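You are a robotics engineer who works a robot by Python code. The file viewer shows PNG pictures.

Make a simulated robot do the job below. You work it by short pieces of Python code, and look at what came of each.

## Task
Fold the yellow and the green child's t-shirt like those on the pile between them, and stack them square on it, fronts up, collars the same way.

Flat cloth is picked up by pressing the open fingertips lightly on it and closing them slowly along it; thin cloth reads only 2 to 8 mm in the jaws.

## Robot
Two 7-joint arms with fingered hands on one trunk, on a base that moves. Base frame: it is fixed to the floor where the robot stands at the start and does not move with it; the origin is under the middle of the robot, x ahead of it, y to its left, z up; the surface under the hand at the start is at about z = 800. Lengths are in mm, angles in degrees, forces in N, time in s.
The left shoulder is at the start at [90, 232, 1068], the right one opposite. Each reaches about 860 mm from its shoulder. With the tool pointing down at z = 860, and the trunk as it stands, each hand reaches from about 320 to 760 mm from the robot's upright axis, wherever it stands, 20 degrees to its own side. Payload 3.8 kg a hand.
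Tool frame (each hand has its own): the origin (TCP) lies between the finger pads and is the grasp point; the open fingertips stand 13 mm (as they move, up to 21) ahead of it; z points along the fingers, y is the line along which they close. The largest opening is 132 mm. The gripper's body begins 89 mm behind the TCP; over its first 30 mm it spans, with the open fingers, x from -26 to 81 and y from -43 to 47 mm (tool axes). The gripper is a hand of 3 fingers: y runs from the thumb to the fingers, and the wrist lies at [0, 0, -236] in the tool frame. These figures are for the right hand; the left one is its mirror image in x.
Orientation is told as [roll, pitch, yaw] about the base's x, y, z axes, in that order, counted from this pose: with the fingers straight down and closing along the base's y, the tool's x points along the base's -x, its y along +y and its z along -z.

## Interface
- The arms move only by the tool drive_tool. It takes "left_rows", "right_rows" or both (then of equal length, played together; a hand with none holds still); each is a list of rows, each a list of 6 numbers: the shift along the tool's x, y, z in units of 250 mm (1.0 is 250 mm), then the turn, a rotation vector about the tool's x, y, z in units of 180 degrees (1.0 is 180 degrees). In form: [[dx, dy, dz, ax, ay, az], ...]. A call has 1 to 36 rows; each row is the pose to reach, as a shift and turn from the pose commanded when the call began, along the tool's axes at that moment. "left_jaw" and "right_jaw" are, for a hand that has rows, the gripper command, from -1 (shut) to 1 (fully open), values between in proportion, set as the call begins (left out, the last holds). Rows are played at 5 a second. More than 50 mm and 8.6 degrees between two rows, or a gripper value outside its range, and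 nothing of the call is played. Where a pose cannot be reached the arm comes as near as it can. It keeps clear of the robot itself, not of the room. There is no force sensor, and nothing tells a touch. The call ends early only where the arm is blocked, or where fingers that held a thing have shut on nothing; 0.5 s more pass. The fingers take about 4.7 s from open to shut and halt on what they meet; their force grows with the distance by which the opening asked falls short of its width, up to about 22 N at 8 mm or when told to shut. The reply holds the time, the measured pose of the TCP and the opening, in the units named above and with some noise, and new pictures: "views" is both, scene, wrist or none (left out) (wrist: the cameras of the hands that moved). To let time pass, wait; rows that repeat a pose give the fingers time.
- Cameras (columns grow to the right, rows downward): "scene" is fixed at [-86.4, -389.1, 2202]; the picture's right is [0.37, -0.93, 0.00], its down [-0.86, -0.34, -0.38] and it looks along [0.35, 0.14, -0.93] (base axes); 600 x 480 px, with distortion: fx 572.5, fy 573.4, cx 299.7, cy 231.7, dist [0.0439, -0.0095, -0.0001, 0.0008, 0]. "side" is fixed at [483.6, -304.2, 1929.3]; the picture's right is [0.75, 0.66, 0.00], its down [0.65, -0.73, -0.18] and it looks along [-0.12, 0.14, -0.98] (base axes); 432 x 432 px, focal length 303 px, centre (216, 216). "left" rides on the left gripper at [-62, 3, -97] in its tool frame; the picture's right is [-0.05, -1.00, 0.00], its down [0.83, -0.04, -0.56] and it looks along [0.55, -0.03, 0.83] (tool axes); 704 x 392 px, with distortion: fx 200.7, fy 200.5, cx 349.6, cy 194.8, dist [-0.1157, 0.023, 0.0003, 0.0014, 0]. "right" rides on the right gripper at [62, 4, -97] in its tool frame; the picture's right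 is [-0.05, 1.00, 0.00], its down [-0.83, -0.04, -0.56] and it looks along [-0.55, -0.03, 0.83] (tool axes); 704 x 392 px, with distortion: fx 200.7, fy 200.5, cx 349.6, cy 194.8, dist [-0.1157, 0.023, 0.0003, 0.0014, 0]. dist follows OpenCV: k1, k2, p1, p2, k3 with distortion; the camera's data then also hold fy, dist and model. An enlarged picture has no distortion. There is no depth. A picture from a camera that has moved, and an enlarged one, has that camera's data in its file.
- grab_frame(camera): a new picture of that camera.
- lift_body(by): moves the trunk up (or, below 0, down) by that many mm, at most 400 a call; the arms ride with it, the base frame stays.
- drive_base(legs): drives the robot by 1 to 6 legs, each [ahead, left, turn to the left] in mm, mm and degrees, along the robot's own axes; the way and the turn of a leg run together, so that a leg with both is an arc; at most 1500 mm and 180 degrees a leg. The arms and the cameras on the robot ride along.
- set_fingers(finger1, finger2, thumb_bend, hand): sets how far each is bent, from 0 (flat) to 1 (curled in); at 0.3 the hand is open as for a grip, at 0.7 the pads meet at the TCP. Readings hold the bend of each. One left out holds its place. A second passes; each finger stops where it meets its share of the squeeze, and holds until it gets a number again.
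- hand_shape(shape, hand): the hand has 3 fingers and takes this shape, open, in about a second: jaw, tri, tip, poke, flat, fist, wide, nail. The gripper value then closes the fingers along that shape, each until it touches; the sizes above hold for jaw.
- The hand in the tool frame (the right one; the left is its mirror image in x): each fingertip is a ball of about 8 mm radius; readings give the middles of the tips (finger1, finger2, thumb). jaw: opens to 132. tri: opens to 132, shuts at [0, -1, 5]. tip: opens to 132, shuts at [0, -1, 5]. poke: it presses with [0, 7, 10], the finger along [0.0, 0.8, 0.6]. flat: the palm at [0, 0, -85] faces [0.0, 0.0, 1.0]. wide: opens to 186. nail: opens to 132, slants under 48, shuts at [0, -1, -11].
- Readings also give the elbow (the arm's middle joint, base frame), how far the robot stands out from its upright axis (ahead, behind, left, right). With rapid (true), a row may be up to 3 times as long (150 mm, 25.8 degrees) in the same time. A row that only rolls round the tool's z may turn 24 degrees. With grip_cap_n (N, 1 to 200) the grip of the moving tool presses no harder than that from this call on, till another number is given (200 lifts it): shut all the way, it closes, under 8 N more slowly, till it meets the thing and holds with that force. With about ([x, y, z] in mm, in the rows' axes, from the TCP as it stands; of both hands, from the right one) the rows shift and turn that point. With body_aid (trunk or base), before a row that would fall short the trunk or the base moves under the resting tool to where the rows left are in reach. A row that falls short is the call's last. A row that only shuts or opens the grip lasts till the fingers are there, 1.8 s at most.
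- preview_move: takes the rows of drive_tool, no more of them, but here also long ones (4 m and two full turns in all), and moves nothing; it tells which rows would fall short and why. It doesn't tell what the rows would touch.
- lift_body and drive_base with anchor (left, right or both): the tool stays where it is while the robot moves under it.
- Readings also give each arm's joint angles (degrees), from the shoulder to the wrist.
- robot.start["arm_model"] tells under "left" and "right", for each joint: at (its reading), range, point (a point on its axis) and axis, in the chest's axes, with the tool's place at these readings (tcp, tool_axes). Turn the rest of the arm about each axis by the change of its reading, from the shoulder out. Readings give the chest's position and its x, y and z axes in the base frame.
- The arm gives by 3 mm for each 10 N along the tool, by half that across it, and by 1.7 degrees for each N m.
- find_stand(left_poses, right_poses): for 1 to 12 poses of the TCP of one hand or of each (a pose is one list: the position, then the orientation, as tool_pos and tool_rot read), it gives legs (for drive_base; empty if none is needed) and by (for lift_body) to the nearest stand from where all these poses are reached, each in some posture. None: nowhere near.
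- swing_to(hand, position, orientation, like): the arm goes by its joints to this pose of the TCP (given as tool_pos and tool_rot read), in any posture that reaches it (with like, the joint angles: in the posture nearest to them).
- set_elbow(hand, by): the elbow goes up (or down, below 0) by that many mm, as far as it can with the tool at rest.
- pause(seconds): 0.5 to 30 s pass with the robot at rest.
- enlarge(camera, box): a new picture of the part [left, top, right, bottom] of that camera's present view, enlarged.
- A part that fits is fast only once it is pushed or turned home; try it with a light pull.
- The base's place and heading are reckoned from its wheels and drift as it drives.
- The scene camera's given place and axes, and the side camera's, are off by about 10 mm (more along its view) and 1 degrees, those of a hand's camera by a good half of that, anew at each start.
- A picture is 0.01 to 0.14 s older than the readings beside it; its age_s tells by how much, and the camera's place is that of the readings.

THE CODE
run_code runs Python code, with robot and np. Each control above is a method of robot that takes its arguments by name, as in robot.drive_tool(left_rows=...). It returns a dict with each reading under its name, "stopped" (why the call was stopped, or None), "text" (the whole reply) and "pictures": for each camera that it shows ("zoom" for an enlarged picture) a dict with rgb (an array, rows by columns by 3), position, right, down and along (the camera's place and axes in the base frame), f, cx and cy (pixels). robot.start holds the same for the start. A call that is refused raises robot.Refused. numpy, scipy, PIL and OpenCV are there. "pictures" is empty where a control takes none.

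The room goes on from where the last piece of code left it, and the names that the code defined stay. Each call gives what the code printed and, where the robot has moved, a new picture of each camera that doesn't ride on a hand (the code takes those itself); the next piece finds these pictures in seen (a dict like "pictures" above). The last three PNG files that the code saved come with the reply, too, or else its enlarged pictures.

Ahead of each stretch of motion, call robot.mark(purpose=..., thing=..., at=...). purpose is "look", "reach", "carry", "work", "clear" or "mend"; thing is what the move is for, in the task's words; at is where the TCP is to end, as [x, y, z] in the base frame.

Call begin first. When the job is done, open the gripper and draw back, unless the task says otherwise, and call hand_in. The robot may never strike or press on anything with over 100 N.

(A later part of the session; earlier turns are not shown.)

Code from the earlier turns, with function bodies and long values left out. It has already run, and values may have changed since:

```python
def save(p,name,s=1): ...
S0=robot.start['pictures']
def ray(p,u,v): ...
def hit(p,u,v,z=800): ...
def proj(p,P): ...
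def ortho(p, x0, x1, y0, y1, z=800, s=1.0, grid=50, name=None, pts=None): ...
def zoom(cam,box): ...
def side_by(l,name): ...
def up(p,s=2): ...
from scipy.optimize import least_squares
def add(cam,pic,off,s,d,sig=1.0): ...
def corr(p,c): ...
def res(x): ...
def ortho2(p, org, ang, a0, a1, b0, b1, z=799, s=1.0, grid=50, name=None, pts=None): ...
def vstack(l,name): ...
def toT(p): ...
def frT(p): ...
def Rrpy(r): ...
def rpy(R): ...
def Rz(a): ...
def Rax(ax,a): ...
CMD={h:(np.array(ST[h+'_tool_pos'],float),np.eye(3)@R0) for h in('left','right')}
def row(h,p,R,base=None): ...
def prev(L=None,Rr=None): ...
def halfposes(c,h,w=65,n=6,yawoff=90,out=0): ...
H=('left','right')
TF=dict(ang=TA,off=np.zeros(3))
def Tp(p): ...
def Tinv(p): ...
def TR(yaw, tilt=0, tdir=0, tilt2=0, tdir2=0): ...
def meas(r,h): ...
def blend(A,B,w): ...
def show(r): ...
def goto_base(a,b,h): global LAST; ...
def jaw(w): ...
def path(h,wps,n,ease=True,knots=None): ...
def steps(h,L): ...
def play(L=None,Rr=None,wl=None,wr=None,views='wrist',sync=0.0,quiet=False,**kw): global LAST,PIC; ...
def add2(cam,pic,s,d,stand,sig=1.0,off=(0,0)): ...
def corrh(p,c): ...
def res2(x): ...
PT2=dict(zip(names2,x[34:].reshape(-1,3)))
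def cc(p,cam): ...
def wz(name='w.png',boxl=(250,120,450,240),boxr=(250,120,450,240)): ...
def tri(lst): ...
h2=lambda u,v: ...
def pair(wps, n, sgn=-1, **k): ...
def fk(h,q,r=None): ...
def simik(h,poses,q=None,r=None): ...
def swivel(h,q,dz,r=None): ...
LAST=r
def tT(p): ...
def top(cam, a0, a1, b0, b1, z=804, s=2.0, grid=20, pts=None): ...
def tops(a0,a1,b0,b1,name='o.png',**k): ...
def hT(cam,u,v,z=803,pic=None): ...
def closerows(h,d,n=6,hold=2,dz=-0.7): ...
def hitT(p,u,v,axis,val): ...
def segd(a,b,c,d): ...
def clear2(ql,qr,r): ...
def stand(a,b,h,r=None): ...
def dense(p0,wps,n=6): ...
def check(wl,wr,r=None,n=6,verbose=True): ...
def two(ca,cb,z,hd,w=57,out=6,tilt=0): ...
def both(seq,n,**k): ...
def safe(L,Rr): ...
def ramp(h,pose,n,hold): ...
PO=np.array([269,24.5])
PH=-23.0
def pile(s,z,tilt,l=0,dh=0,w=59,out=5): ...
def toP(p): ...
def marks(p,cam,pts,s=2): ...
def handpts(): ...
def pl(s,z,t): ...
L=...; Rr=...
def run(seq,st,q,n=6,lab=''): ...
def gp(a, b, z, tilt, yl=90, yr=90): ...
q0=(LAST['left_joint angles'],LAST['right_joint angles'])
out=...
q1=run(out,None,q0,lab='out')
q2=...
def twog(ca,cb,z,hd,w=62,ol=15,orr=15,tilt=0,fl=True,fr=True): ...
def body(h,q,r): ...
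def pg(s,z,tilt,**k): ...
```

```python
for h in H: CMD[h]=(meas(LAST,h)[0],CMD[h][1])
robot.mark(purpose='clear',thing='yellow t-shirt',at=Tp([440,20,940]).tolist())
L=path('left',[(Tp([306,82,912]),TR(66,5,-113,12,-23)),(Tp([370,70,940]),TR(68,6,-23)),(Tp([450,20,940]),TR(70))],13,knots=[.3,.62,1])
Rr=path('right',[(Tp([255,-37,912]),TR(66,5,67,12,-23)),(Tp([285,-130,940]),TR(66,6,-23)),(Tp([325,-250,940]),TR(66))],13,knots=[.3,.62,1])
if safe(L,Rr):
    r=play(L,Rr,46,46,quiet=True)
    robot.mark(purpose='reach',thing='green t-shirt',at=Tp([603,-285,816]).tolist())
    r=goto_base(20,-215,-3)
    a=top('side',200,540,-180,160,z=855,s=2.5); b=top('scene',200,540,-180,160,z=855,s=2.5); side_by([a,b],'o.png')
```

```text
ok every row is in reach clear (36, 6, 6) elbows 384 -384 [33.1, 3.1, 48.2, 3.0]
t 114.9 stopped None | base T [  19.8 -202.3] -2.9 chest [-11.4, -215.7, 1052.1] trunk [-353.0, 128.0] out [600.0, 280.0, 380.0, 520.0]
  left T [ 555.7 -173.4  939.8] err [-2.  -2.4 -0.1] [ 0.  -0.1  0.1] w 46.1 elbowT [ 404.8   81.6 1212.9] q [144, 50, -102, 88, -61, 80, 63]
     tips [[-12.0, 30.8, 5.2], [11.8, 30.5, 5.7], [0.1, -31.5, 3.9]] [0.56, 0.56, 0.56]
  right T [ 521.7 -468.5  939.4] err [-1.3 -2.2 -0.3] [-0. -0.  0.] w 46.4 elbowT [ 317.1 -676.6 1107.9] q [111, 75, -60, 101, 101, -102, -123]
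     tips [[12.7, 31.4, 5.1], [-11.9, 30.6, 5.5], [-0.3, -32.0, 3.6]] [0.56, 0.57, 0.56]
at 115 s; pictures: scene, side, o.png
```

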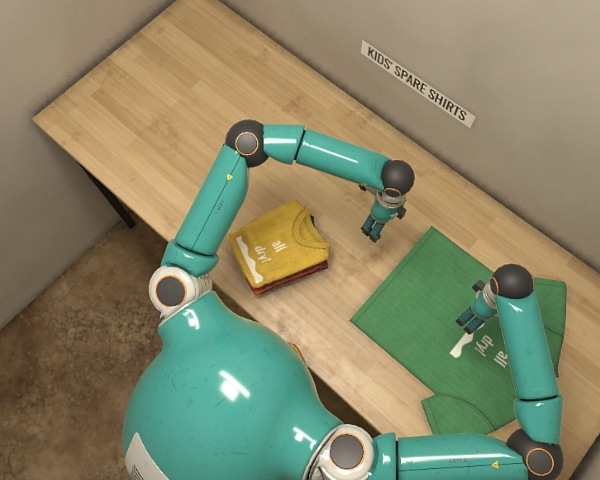

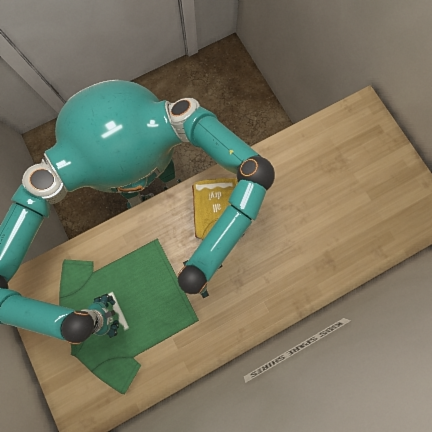

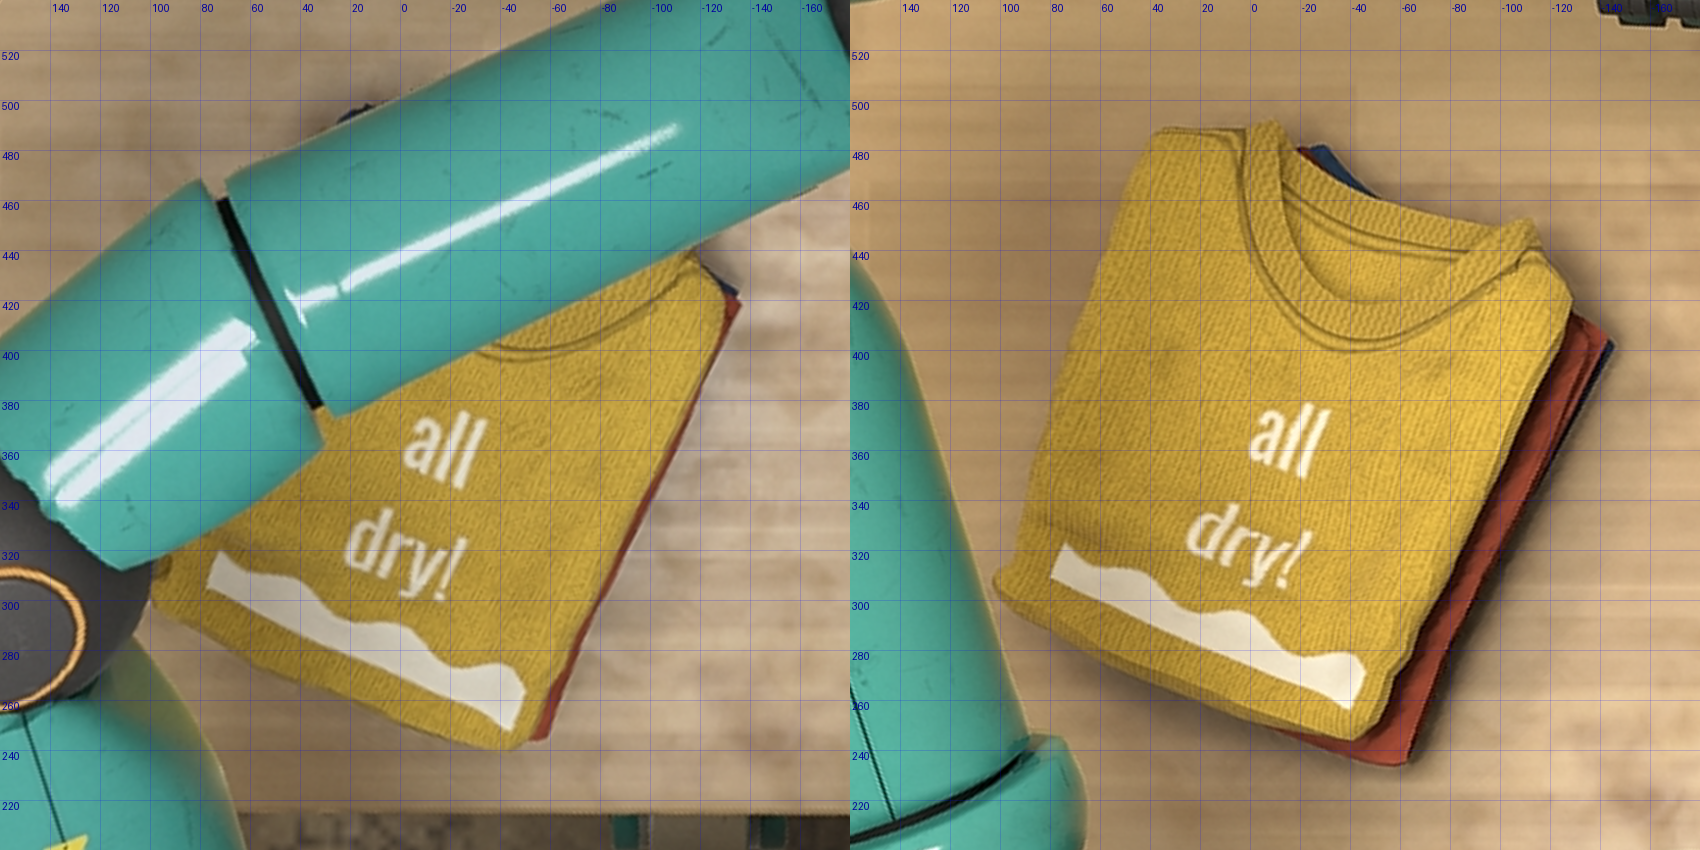

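```python
for h in H: CMD[h]=(meas(LAST,h)[0],CMD[h][1])
def grab():
    global PIC
    PIC={h:robot.grab_frame(camera=h)['pictures'][h] for h in H}
def showG(name='w2.png'):
    pts=[Tp(toT(v)) for k,v in PT2.items() if k[0]=='g']
    vstack([marks(PIC[h],h,pts) for h in H],name)
grab(); showG()
for uv in [(21,133),(45,187),(68,240)]: print('right wall base',toT(hit(cc(S0['side'],'side'),*uv,0)))
print('table right end',[toT(hit(cc(S0['scene'],'scene'),*uv,800)) for uv in[(599,425),(568,479)]])
```

```text
right wall base [-890.2 -855.1    0. ]
right wall base [-458.7 -859.7    0. ]
right wall base [ -63.6 -867.     0. ]
table right end [array([ 536.3, -838.5,  800. ]), array([ 393.3, -846.4,  800. ])]
at 115 s; pictures: w2.png
```

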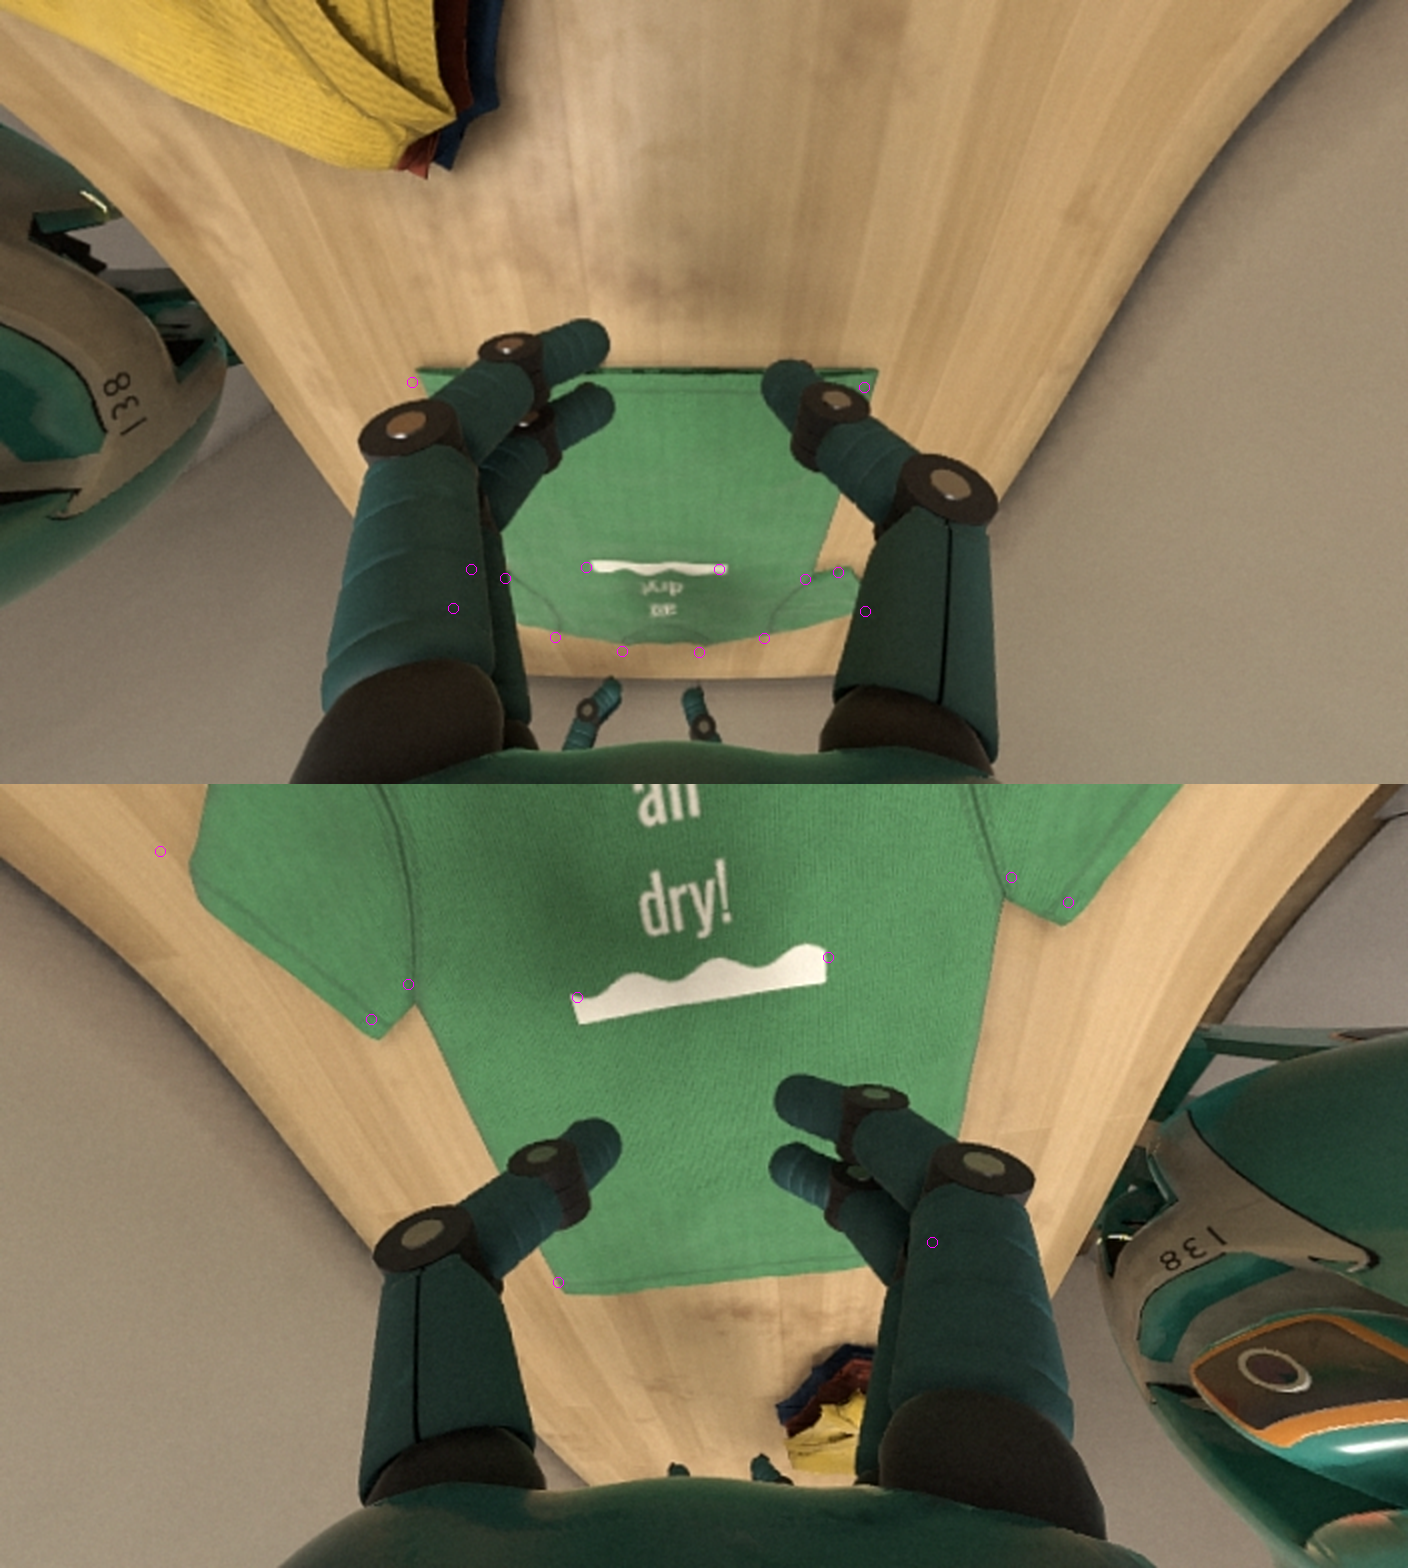

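```python
def register(obsl,zs=None):
    # obsl: (cam,u,v at 2x, true table point)
    def f(x):
        r=[]
        for cam,u,v,P in obsl:
            X=Rz(TF['ang']+x[2])@np.array(P,float)+TF['off']+[x[0],x[1],0]
            r+=list(proj(cc(PIC[cam],cam),X)[0]-h2(u,v))
        return np.array(r+[x[2]/0.7])
    s=least_squares(f,np.zeros(3),loss='soft_l1'); print('reg',s.x.round(2).tolist(),s.fun.round(1))
    TF['ang']+=s.x[2]; TF['off']=TF['off']+[s.x[0],s.x[1],0]
G={k:toT(v) for k,v in PT2.items()}
register([('left',*uv,G[k]) for k,uv in dict(gHn=(416,368),gHf=(878,369),gPn=(592,561),gPf=(728,564),gAf=(814,572)).items()]+
         [('right',u,v-784,G[k]) for k,(u,v) in dict(gPf=(579,1025),gPn=(826,982),gAf=(415,1002),gAn=(1002,897),gSf1=(380,1040),gSn1=(1064,926),gHf=(565,1294)).items()])
show(LAST)
L=path('left',[(Tp([604,-286,860]),TR(90))],12); Rr=path('right',[(Tp([602,-670,860]),TR(87))],12)
if safe(L,Rr):
    r=play(L,Rr); showG()
```

```text
reg [2.7, 8.9, 0.36] [-3.9  0.3 -4.1  1.  -2.8 -0.2 -3.2 -1.1 -2.   0.2  0.3 -2.3 -1.1 -0.6 -0.3  2.8 -0.3  2.7 -0.6  0.5 -3.3 -0.2 -1.5 -1.   0.5]
t 114.9 stopped None | base T [  19.  -211.7] -3.3 chest [-11.4, -215.7, 1052.1] trunk [-353.0, 128.0] out [600.0, 280.0, 380.0, 520.0]
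  left T [ 555.  -186.2  939.8] err [0. 0. 0.] [ 0.  -0.1  0.1] w 46.1 elbowT [ 405.7   69.8 1212.9] q [144, 50, -102, 88, -61, 80, 63]
     tips [[-12.0, 30.8, 5.2], [11.8, 30.5, 5.7], [0.1, -31.5, 3.9]] [0.56, 0.56, 0.56]
  right T [ 519.1 -481.   939.4] err [0. 0. 0.] [-0. -0.  0.] w 46.4 elbowT [ 313.3 -687.9 1107.9] q [111, 75, -60, 101, 101, -102, -123]
     tips [[12.7, 31.4, 5.1], [-11.9, 30.6, 5.5], [-0.3, -32.0, 3.6]] [0.56, 0.57, 0.56]
ok every row is in reach clear (194, 6, 6) elbows 66 -707 [17.9, 0.3, 29.0, 0.4]
t 117.7 stopped None | base T [  19.1 -211.9] -3.3 chest [-11.6, -216.4, 1053.1] trunk [-353.0, 128.0] out [680.0, 280.0, 300.0, 530.0]
  left T [ 604.2 -286.3  859.9] err [ 0.2 -0.3 -0.1] [-0.  -0.1 -0.2] w 46.1 elbowT [ 431.4  -46.4 1143.8] q [134, 27, -102, 60, -63, 78, 59]
     tips [[-12.0, 30.8, 5.2], [11.8, 30.5, 5.7], [0.1, -31.5, 3.9]] [0.56, 0.56, 0.56]
  right T [ 602.2 -671.2  859.5] err [ 0.2 -1.2 -0.5] [ 0.2 -0.1  0.1] w 46.4 elbowT [ 304.9 -700.1 1074. ] q [101, 75, -64, 66, 92, -94, -166]
     tips [[12.7, 31.4, 5.1], [-11.9, 30.6, 5.5], [-0.3, -32.0, 3.6]] [0.56, 0.57, 0.56]
at 118 s; pictures: scene, side, w2.png
```

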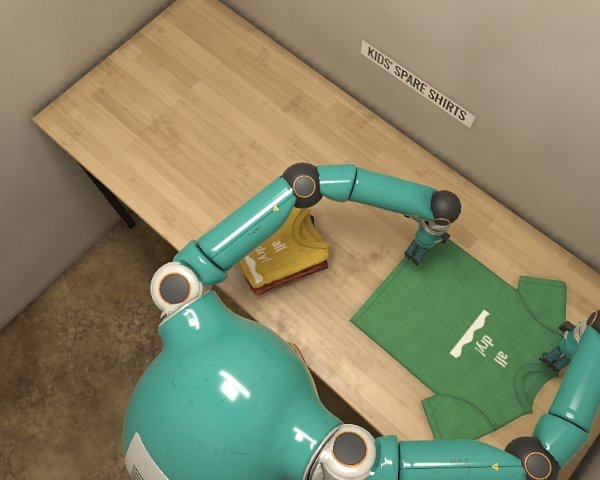

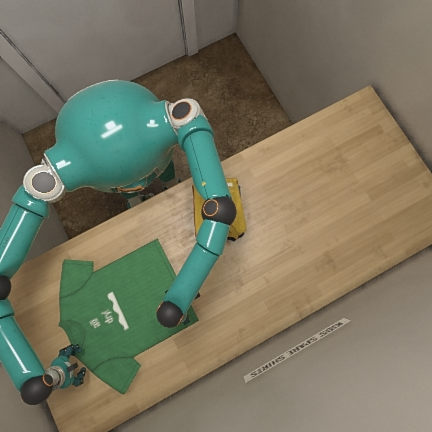

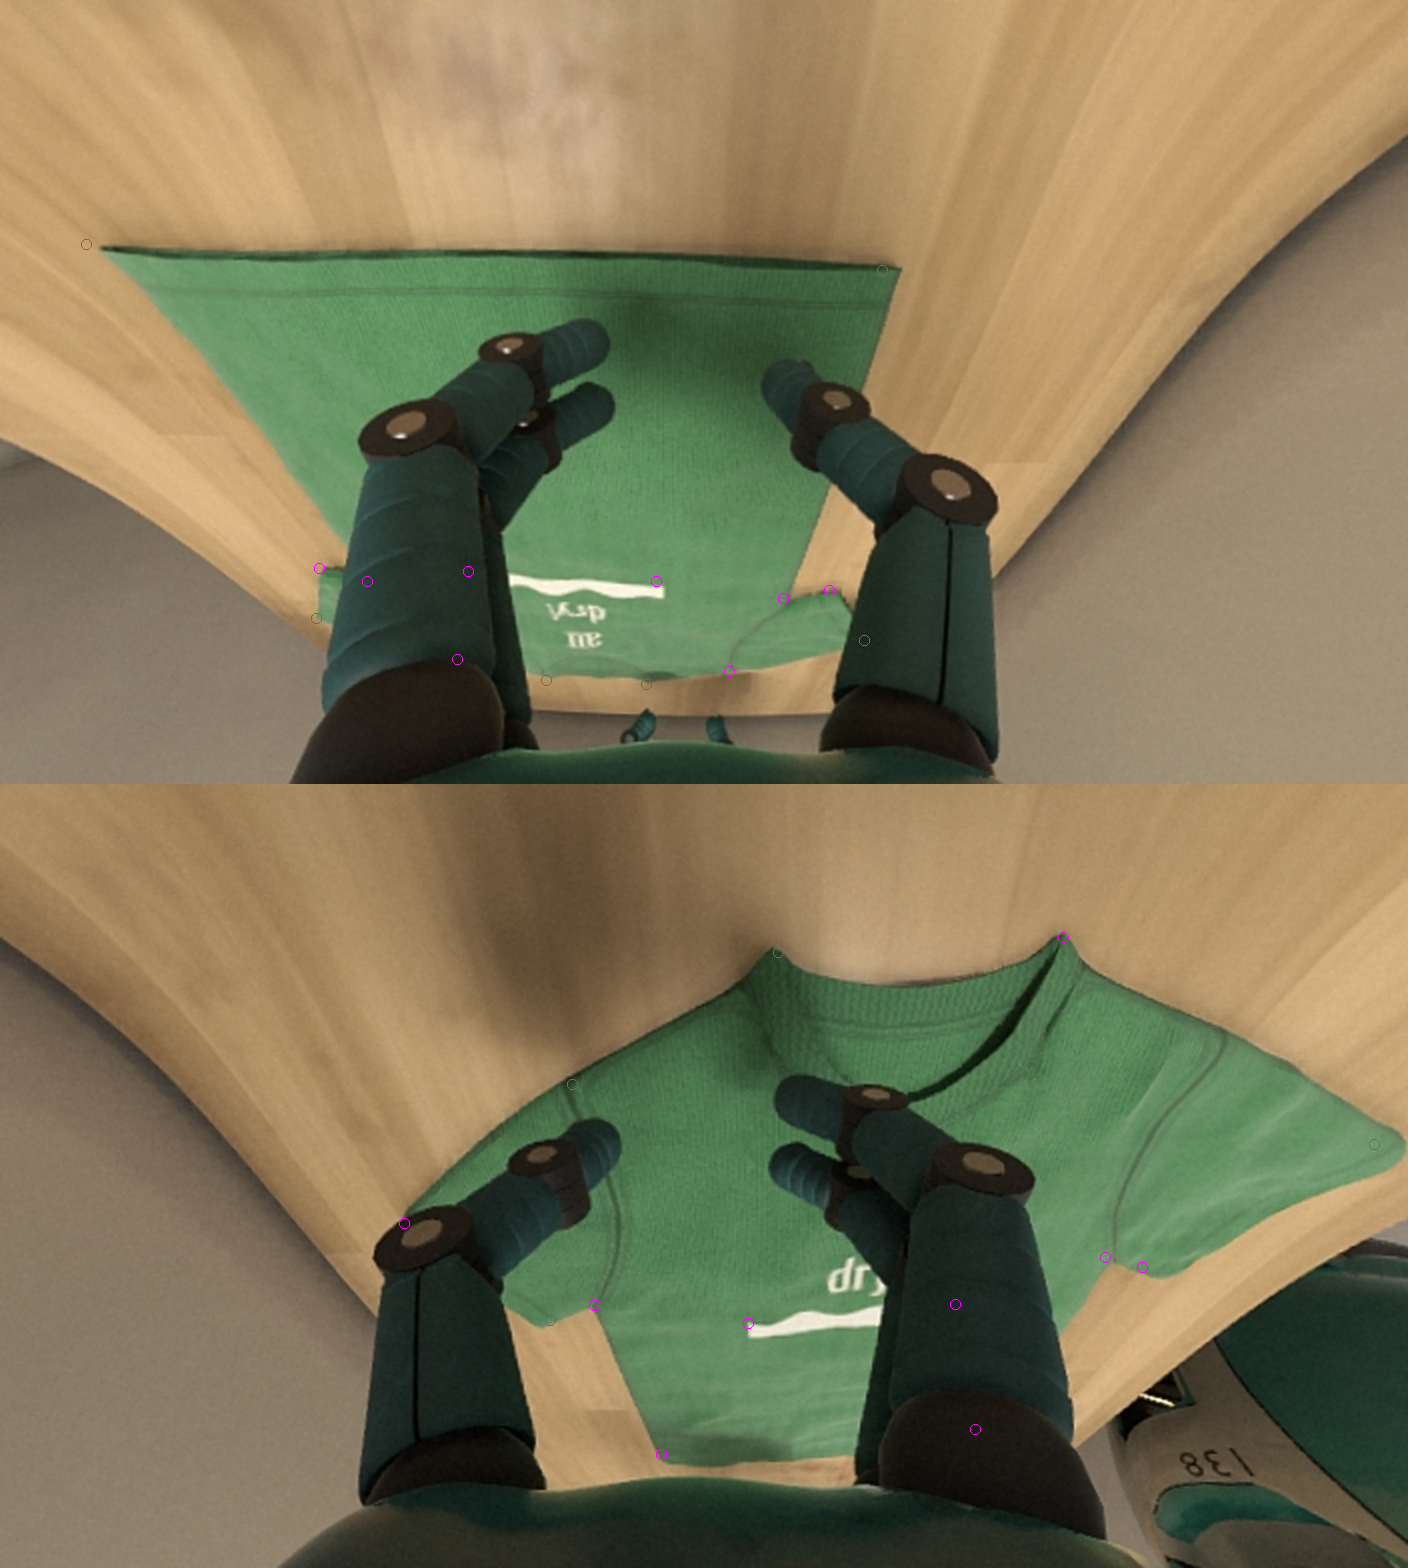

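```python
hf,hn=hT('left',901,269),hT('left',101,247); cf,cn=hT('right',775,947-784),hT('right',1063,935-784); print(hf,hn,cf,cn)
aL=hf[0]-79; bL=hf[1]+1-22; aR=(cf[0]+cn[0])/2+88; bR=(cf[1]+cn[1])/2+44; print(aL,bL,aR,bR)
for h in H: CMD[h]=(meas(LAST,h)[0],CMD[h][1])
L=path('left',[(Tp([aL,bL,812.5]),TR(90,0.6,180))],7); Rr=path('right',[(Tp([aR,bR,813]),TR(88,0.6,180))],7)
if safe(L,Rr):
    r=play(L,Rr); a,b=wz()
```

```text
[ 690.2 -263.4  803. ] [ 356.2 -261.4  803. ] [ 569.6 -716.4  803. ] [ 461.  -715.4  803. ]
611.1659506980719 -284.3944540837994 603.2984805050734 -671.9102775246139
ok every row is in reach clear (279, 6, 6) elbows -47 -700 [10.8, 0.1, 10.5, 0.3]
t 119.6 stopped None | base T [  19.  -211.9] -3.3 chest [-12.3, -215.8, 1053.0] trunk [-353.0, 128.0] out [680.0, 280.0, 300.0, 530.0]
  left T [ 611.1 -284.4  815.4] err [-0.1 -0.1  2.9] [-0.  -0.1  0. ] w 46.4 elbowT [ 436.   -53.4 1116. ] q [130, 24, -103, 57, -64, 75, 58]
     tips [[-12.0, 30.8, 5.2], [11.8, 30.5, 5.7], [0.1, -31.5, 3.9]] [0.56, 0.56, 0.56]
  right T [ 603.3 -671.4  816.6] err [0.  0.5 3.6] [-0.2 -0.3  0. ] w 46.8 elbowT [ 306.9 -699.4 1055. ] q [97, 74, -64, 66, 91, -90, -167]
     tips [[12.7, 31.4, 5.1], [-11.9, 30.6, 5.5], [-0.3, -32.0, 3.6]] [0.56, 0.57, 0.56]
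at 120 s; pictures: scene, side, w.png
```

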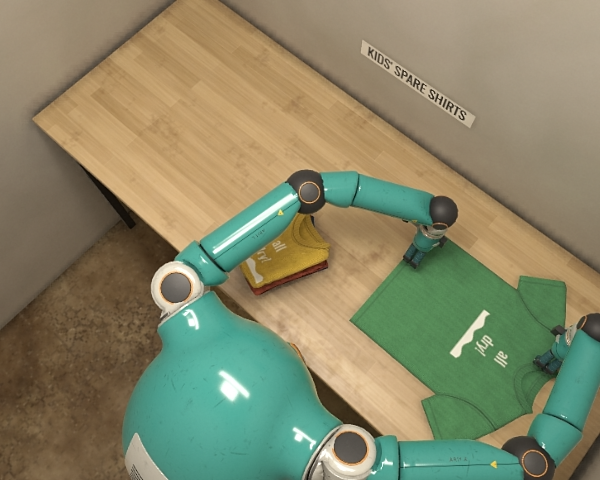

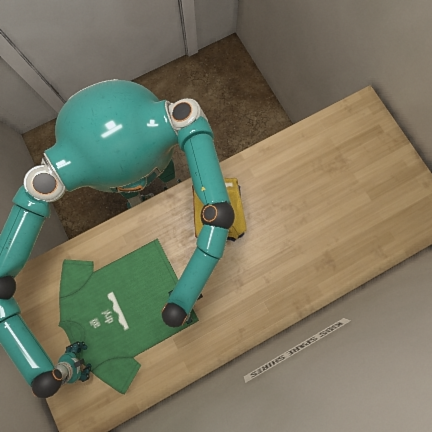

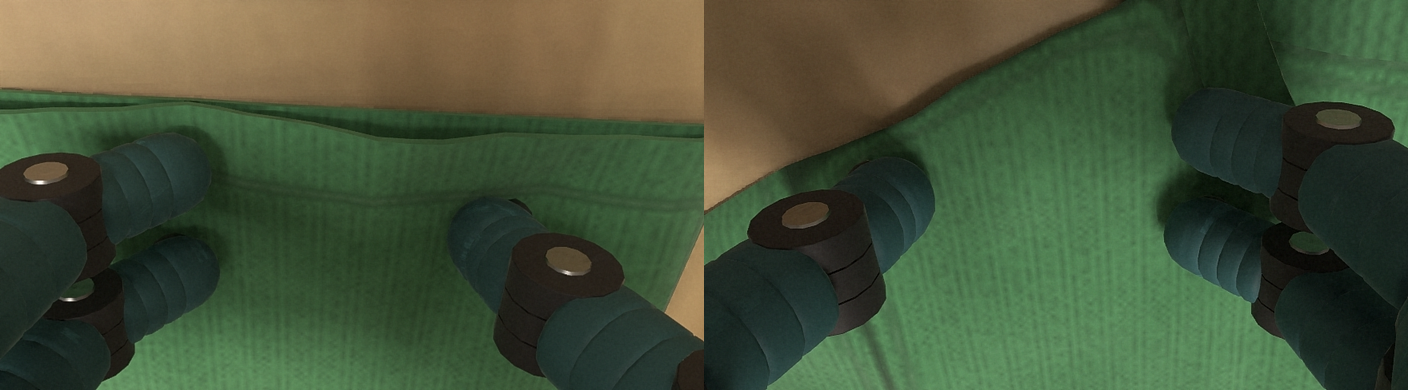

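```python
robot.mark(purpose='work',thing='green t-shirt',at=Tp([350,-212,824]).tolist())
r=play(closerows('left',(0,0),8,2,-0.5),closerows('right',(0,0),8,2,0),0,0)
a,b=wz()
```

```text
t 124.3 stopped None | base T [  19.  -211.9] -3.3 chest [-12.4, -215.7, 1052.9] trunk [-353.0, 128.0] out [670.0, 280.0, 300.0, 530.0]
  left T [ 611.1 -284.8  815.9] err [-0.1 -0.4  3.9] [-0.1 -0.2  0. ] w 0.0 elbowT [ 436.   -53.4 1116. ] q [130, 24, -103, 57, -64, 75, 58]
     tips [[-11.7, 5.8, 5.5], [12.3, 5.4, 5.7], [0.4, -9.8, 4.1]] [0.71, 0.71, 0.7]
  right T [ 603.2 -670.7  817.2] err [-0.1  1.2  4.2] [-0.3 -0.4  0. ] w 0.0 elbowT [ 306.9 -699.4 1055. ] q [97, 74, -64, 66, 91, -90, -167]
     tips [[12.5, 8.1, 6.1], [-12.2, 7.0, 6.1], [-0.3, -10.2, 4.1]] [0.7, 0.7, 0.7]
at 124 s; pictures: scene, side, w.png
```

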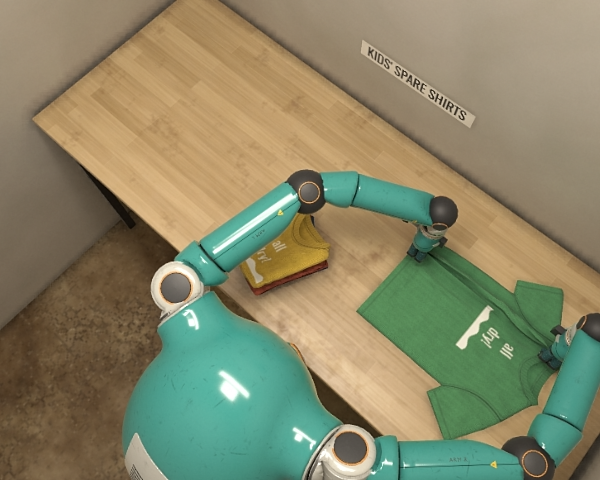

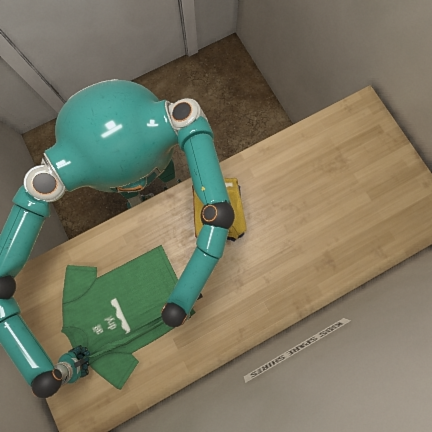

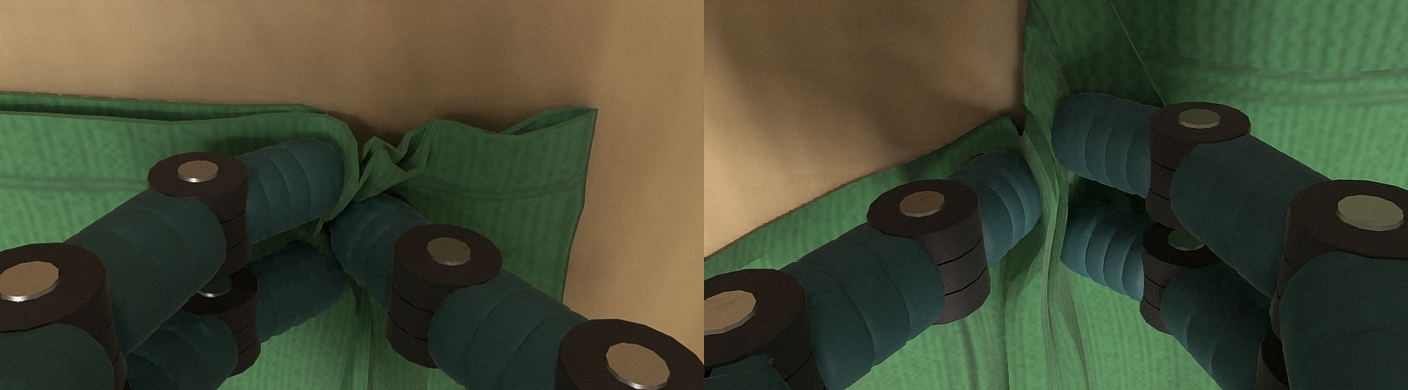

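```python
def gpair(a,b,z,t,da=6,W=388): return (Tp([a+da,b,z]),TR(90,t)),(Tp([a,b-W,z]),TR(88,t))
L,Rr=both([gpair(603,-284,850,2,da=8),gpair(606,-280,900,8,da=7)],7)
if safe(L,Rr):
    r=play(L,Rr); a,b=wz(boxl=(250,100,450,260),boxr=(250,100,450,260))
    vstack([up(PIC['left']),up(PIC['right'])],'w2.png')
```

```text
ok every row is in reach clear (282, 6, 6) elbows -30 -716 [19.9, 2.2, 19.7, 2.2]
t 128.1 stopped None | base T [  19.1 -211.9] -3.3 chest [-11.2, -216.8, 1051.9] trunk [-353.0, 128.0] out [670.0, 280.0, 300.0, 550.0]
  left T [ 612.7 -280.   900.4] err [-0.3  0.   0.4] [ 0.2 -0.2  0. ] w 0.0 elbowT [ 421.9  -30.8 1181.9] q [141, 31, -104, 68, -66, 74, 65]
     tips [[-11.7, 5.8, 5.5], [12.2, 4.8, 5.1], [0.0, -7.9, 4.2]] [0.71, 0.72, 0.7]
  right T [ 606.1 -667.3  900.6] err [0.1 0.7 0.6] [ 0.  -0.2  0. ] w 0.0 elbowT [ 280.2 -717.6 1093. ] q [103, 82, -62, 75, 93, -90, -163]
     tips [[12.5, 8.1, 6.1], [-12.1, 6.8, 5.2], [-0.3, -10.2, 4.1]] [0.7, 0.7, 0.7]
at 128 s; pictures: scene, side, w.png, w2.png
```

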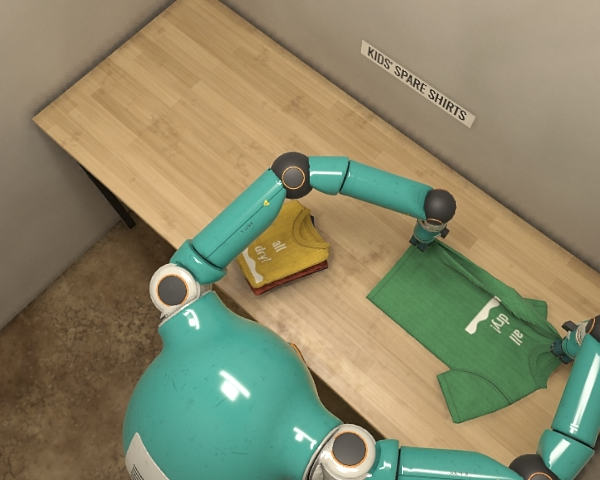

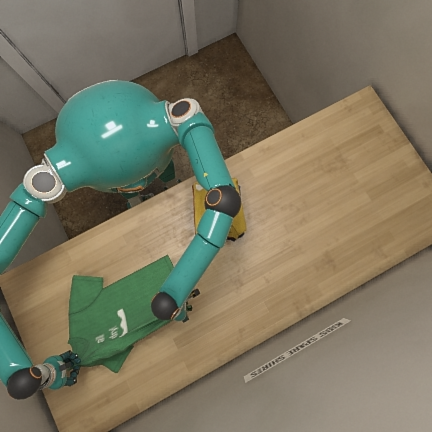

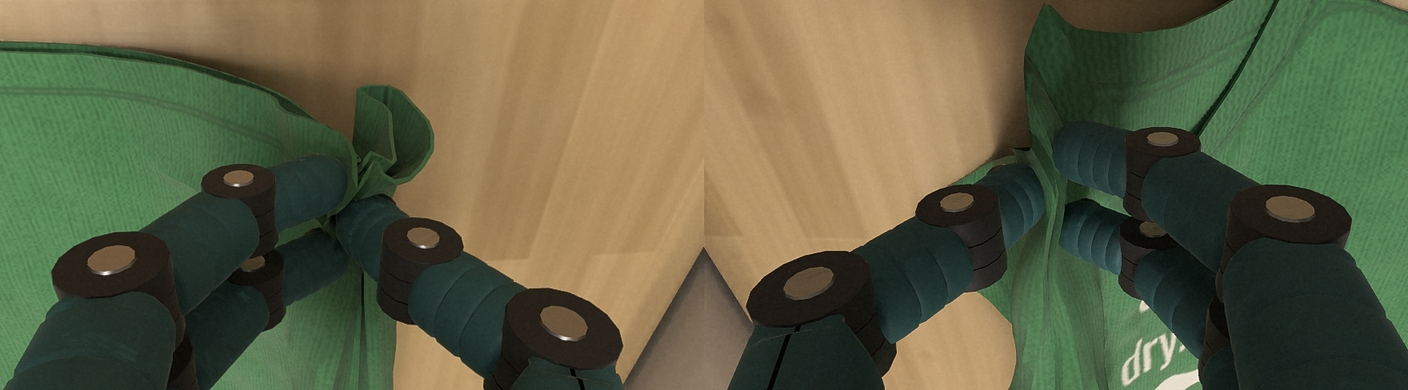

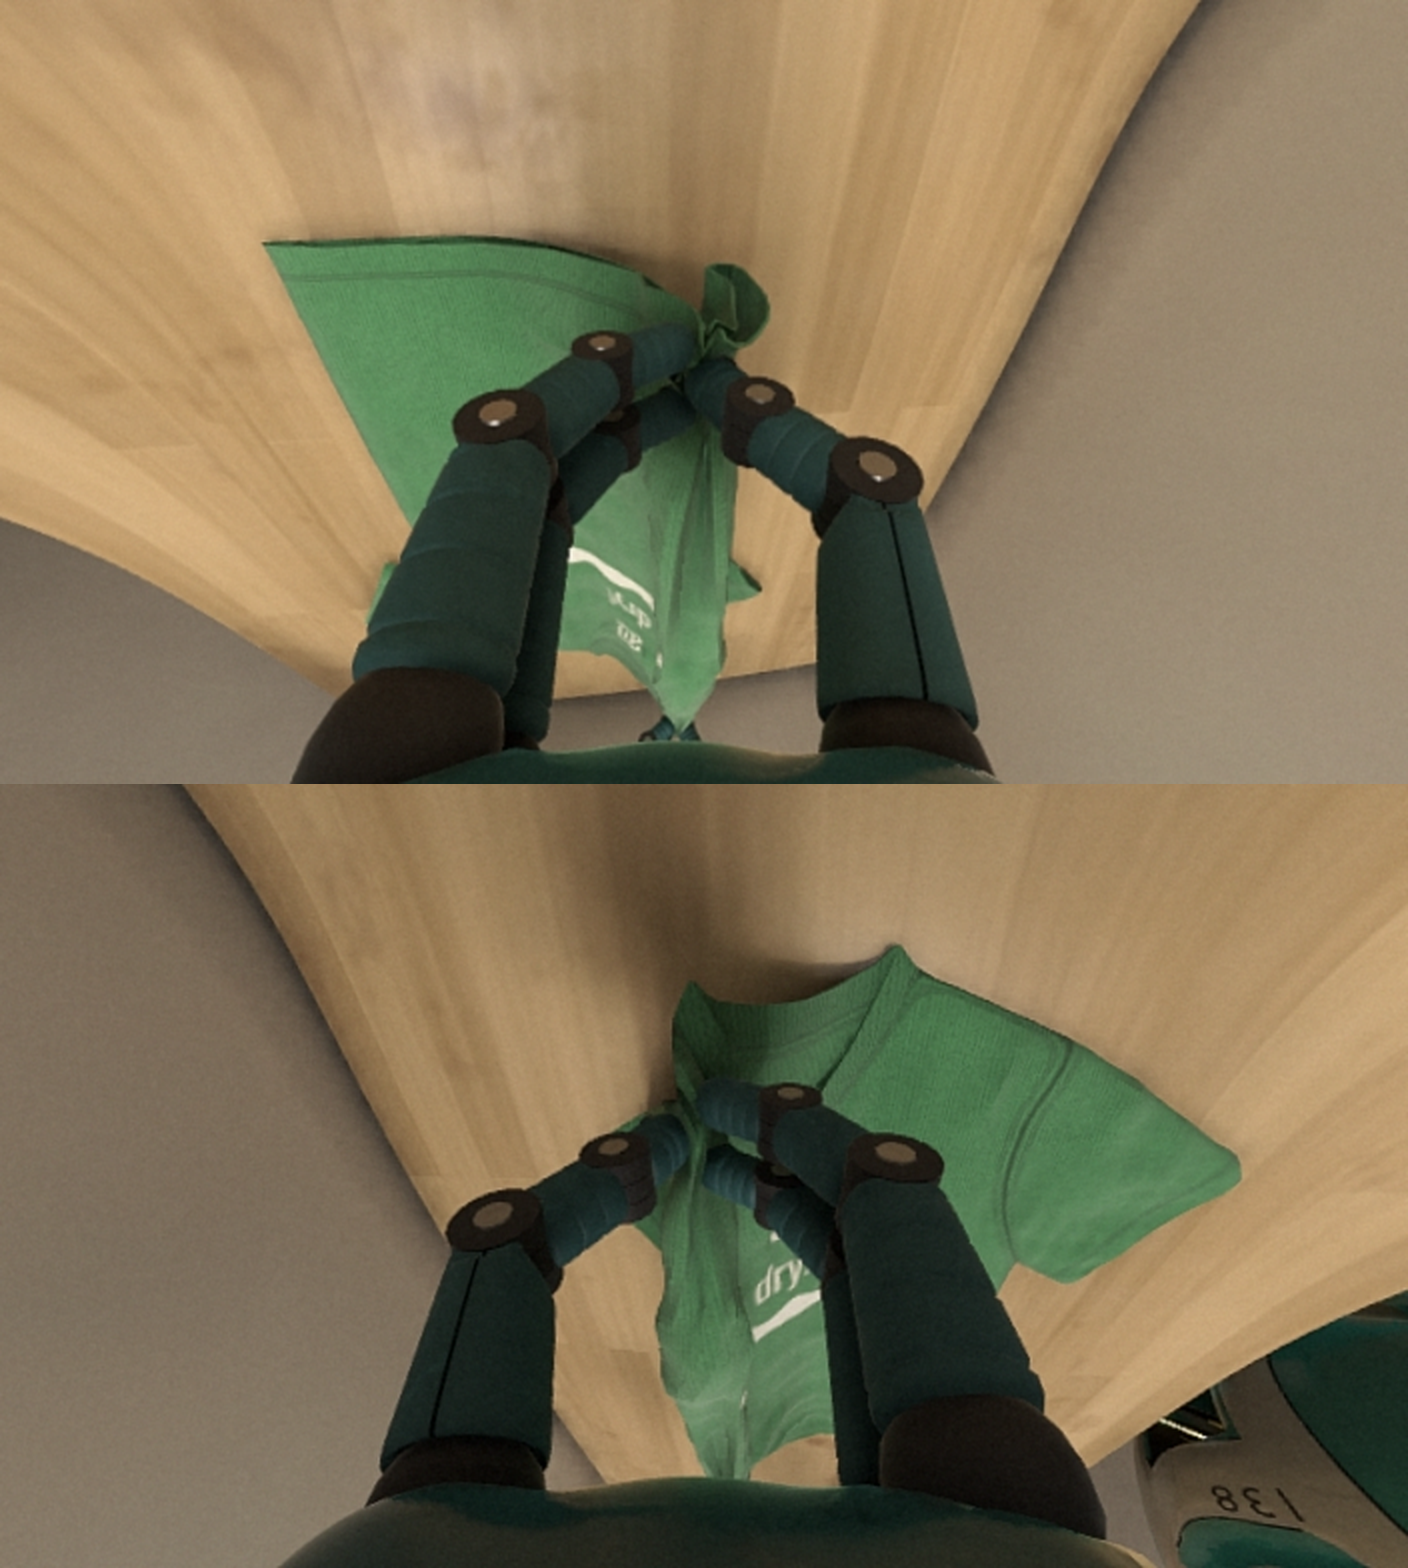

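```python
L,Rr=both([gpair(614,-266,990,17),gpair(650,-238,1090,30),gpair(696,-214,1165,42)],16)
if safe(L,Rr):
    r=play(L,Rr)
    vstack([up(PIC['left']),up(PIC['right'])],'w2.png')
```

```text
ok every row is in reach clear (282, 6, 6) elbows 17 -721 [29.5, 3.4, 29.5, 3.4]
t 135.0 stopped None | base T [  19.  -211.9] -3.3 chest [-11.2, -216.5, 1051.9] trunk [-353.0, 128.0] out [720.0, 280.0, 330.0, 510.0]
  left T [ 701.8 -214.1 1165.2] err [-0.2 -0.1  0.2] [-0.1  0.  -0.1] w 0.0 elbowT [ 373.3   22.2 1271.9] q [156, 43, -97, 67, -87, 78, 60]
     tips [[-11.9, 5.1, 4.8], [12.2, 4.8, 5.1], [0.0, -7.9, 4.2]] [0.71, 0.72, 0.7]
  right T [ 696.2 -601.  1165.8] err [0.2 1.  0.8] [-0.3 -0.   0. ] w 0.0 elbowT [ 308.6 -674.4 1163. ] q [125, 74, -53, 70, 78, -87, -158]
     tips [[11.1, 7.9, 6.0], [-12.1, 6.8, 5.2], [0.0, -10.9, 5.1]] [0.7, 0.71, 0.7]
at 135 s; pictures: scene, side, w2.png
```

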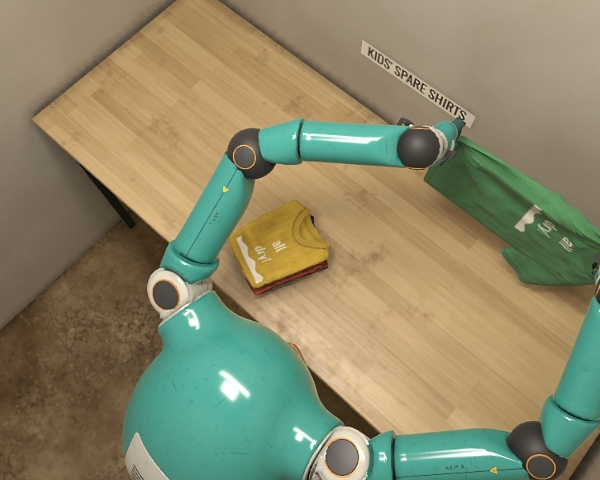

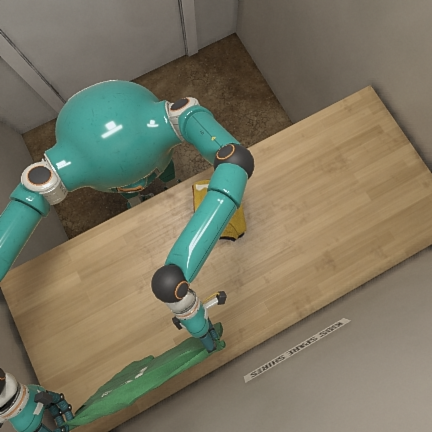

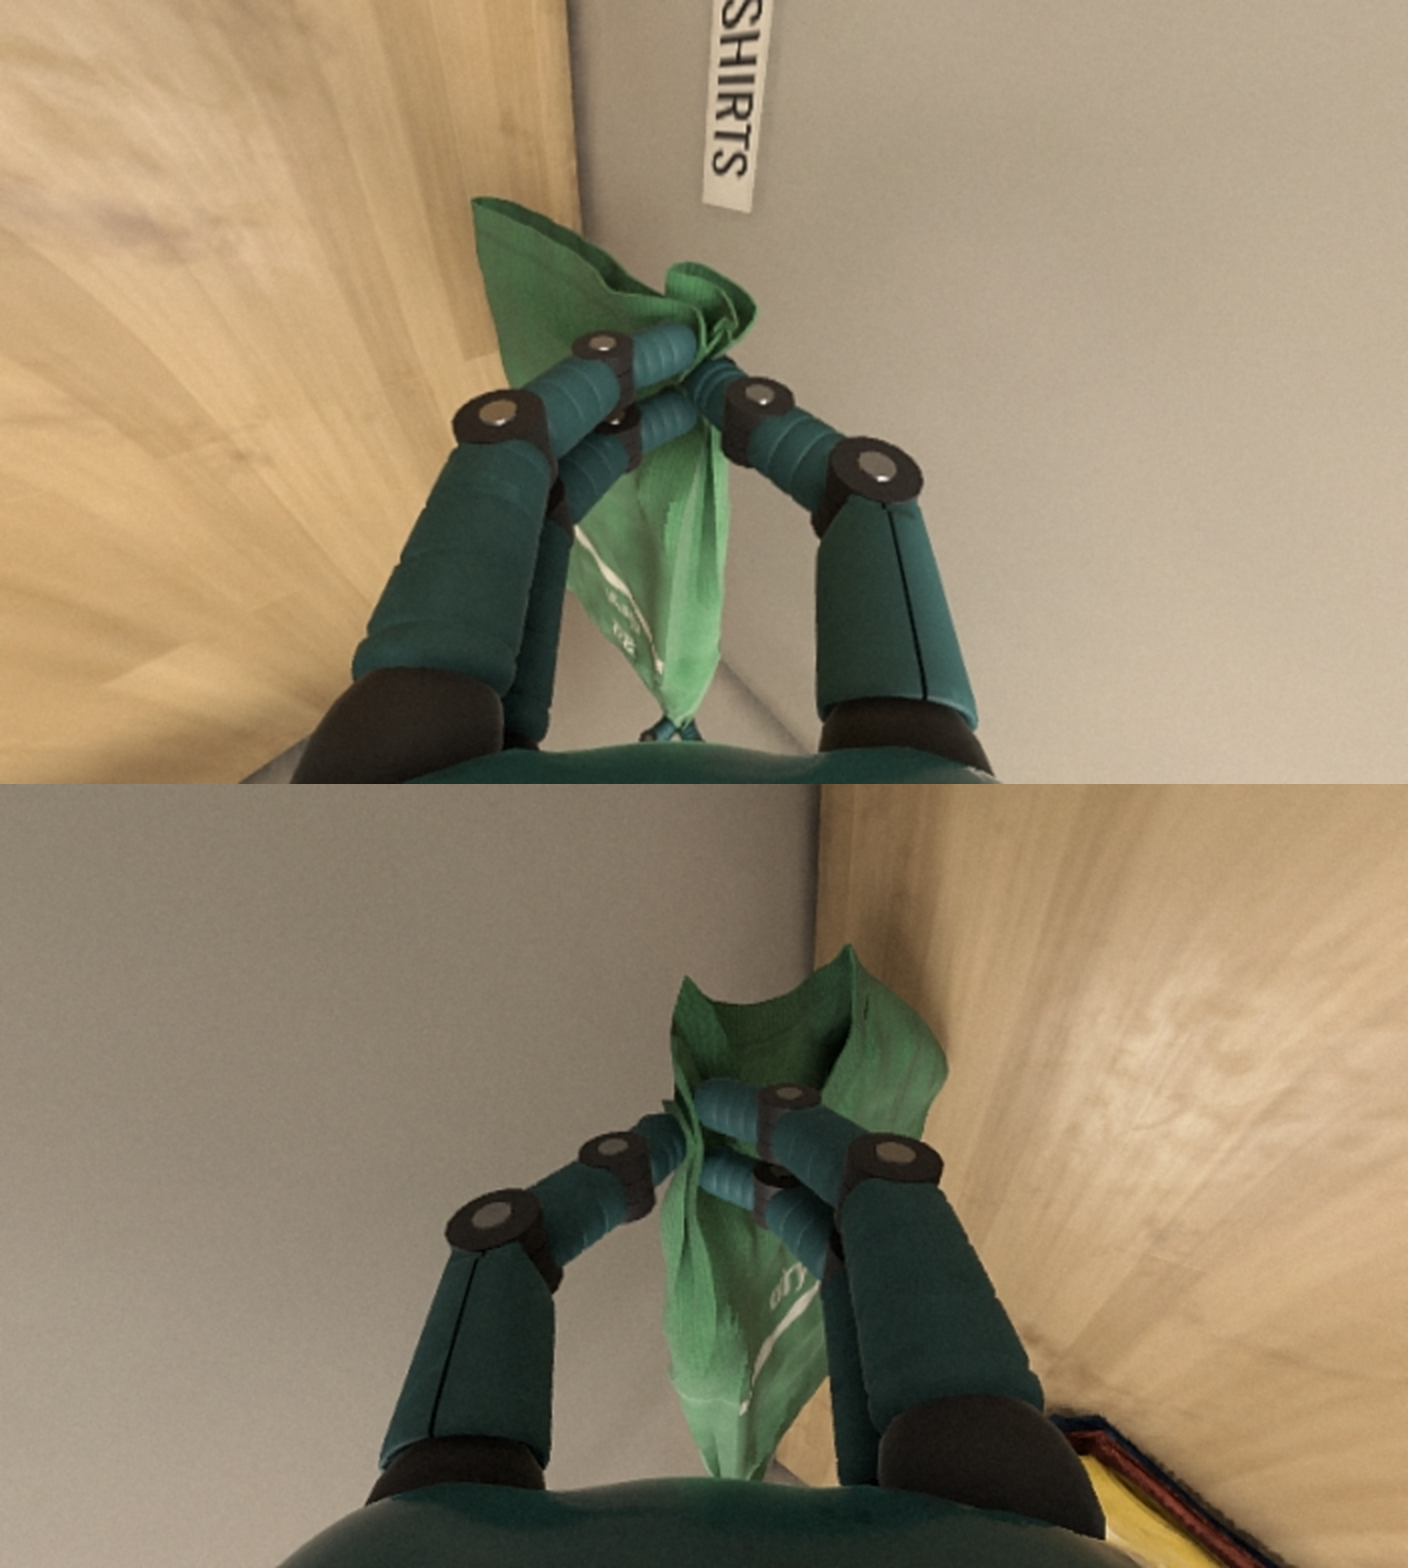

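```python
k=dict(W=390,da=5)
L,Rr=both([gpair(660,-214,1127,38,**k),gpair(510,-214,987,24,**k),gpair(432,-213,910,14,**k),gpair(372,-213,848,9,**k),gpair(342,-213,825,7,**k)],26)
if safe(L,Rr):
    r=play(L,Rr)
    vstack([up(PIC['left']),up(PIC['right'])],'w2.png')
    tops(280,720,-690,-150)
```

```text
ok every row is in reach clear (226, 2, 0) elbows 77 -761 [30.1, 2.7, 30.2, 2.7]
t 141.4 stopped None | base T [  19.  -211.9] -3.3 chest [-11.2, -216.5, 1052.6] trunk [-353.0, 128.0] out [460.0, 280.0, 350.0, 620.0]
  left T [ 347.4 -213.5  825. ] err [ 0.4 -0.5  0. ] [0.  0.1 0.1] w 0.0 elbowT [ 423.2   37.7 1184.8] q [138, 43, -98, 134, -89, 68, 122]
     tips [[-11.9, 5.1, 4.8], [12.2, 4.8, 5.1], [0.0, -7.9, 4.2]] [0.71, 0.72, 0.7]
  right T [ 342.  -602.1  825.1] err [0.  0.9 0.1] [ 0.  -0.1  0. ] w 0.0 elbowT [  81.  -756.5 1168.1] q [88, 122, -70, 141, 93, -62, -136]
     tips [[11.1, 7.9, 6.0], [-12.1, 6.8, 5.2], [-0.3, -10.1, 4.6]] [0.7, 0.7, 0.7]
at 141 s; pictures: scene, side, w2.png
```

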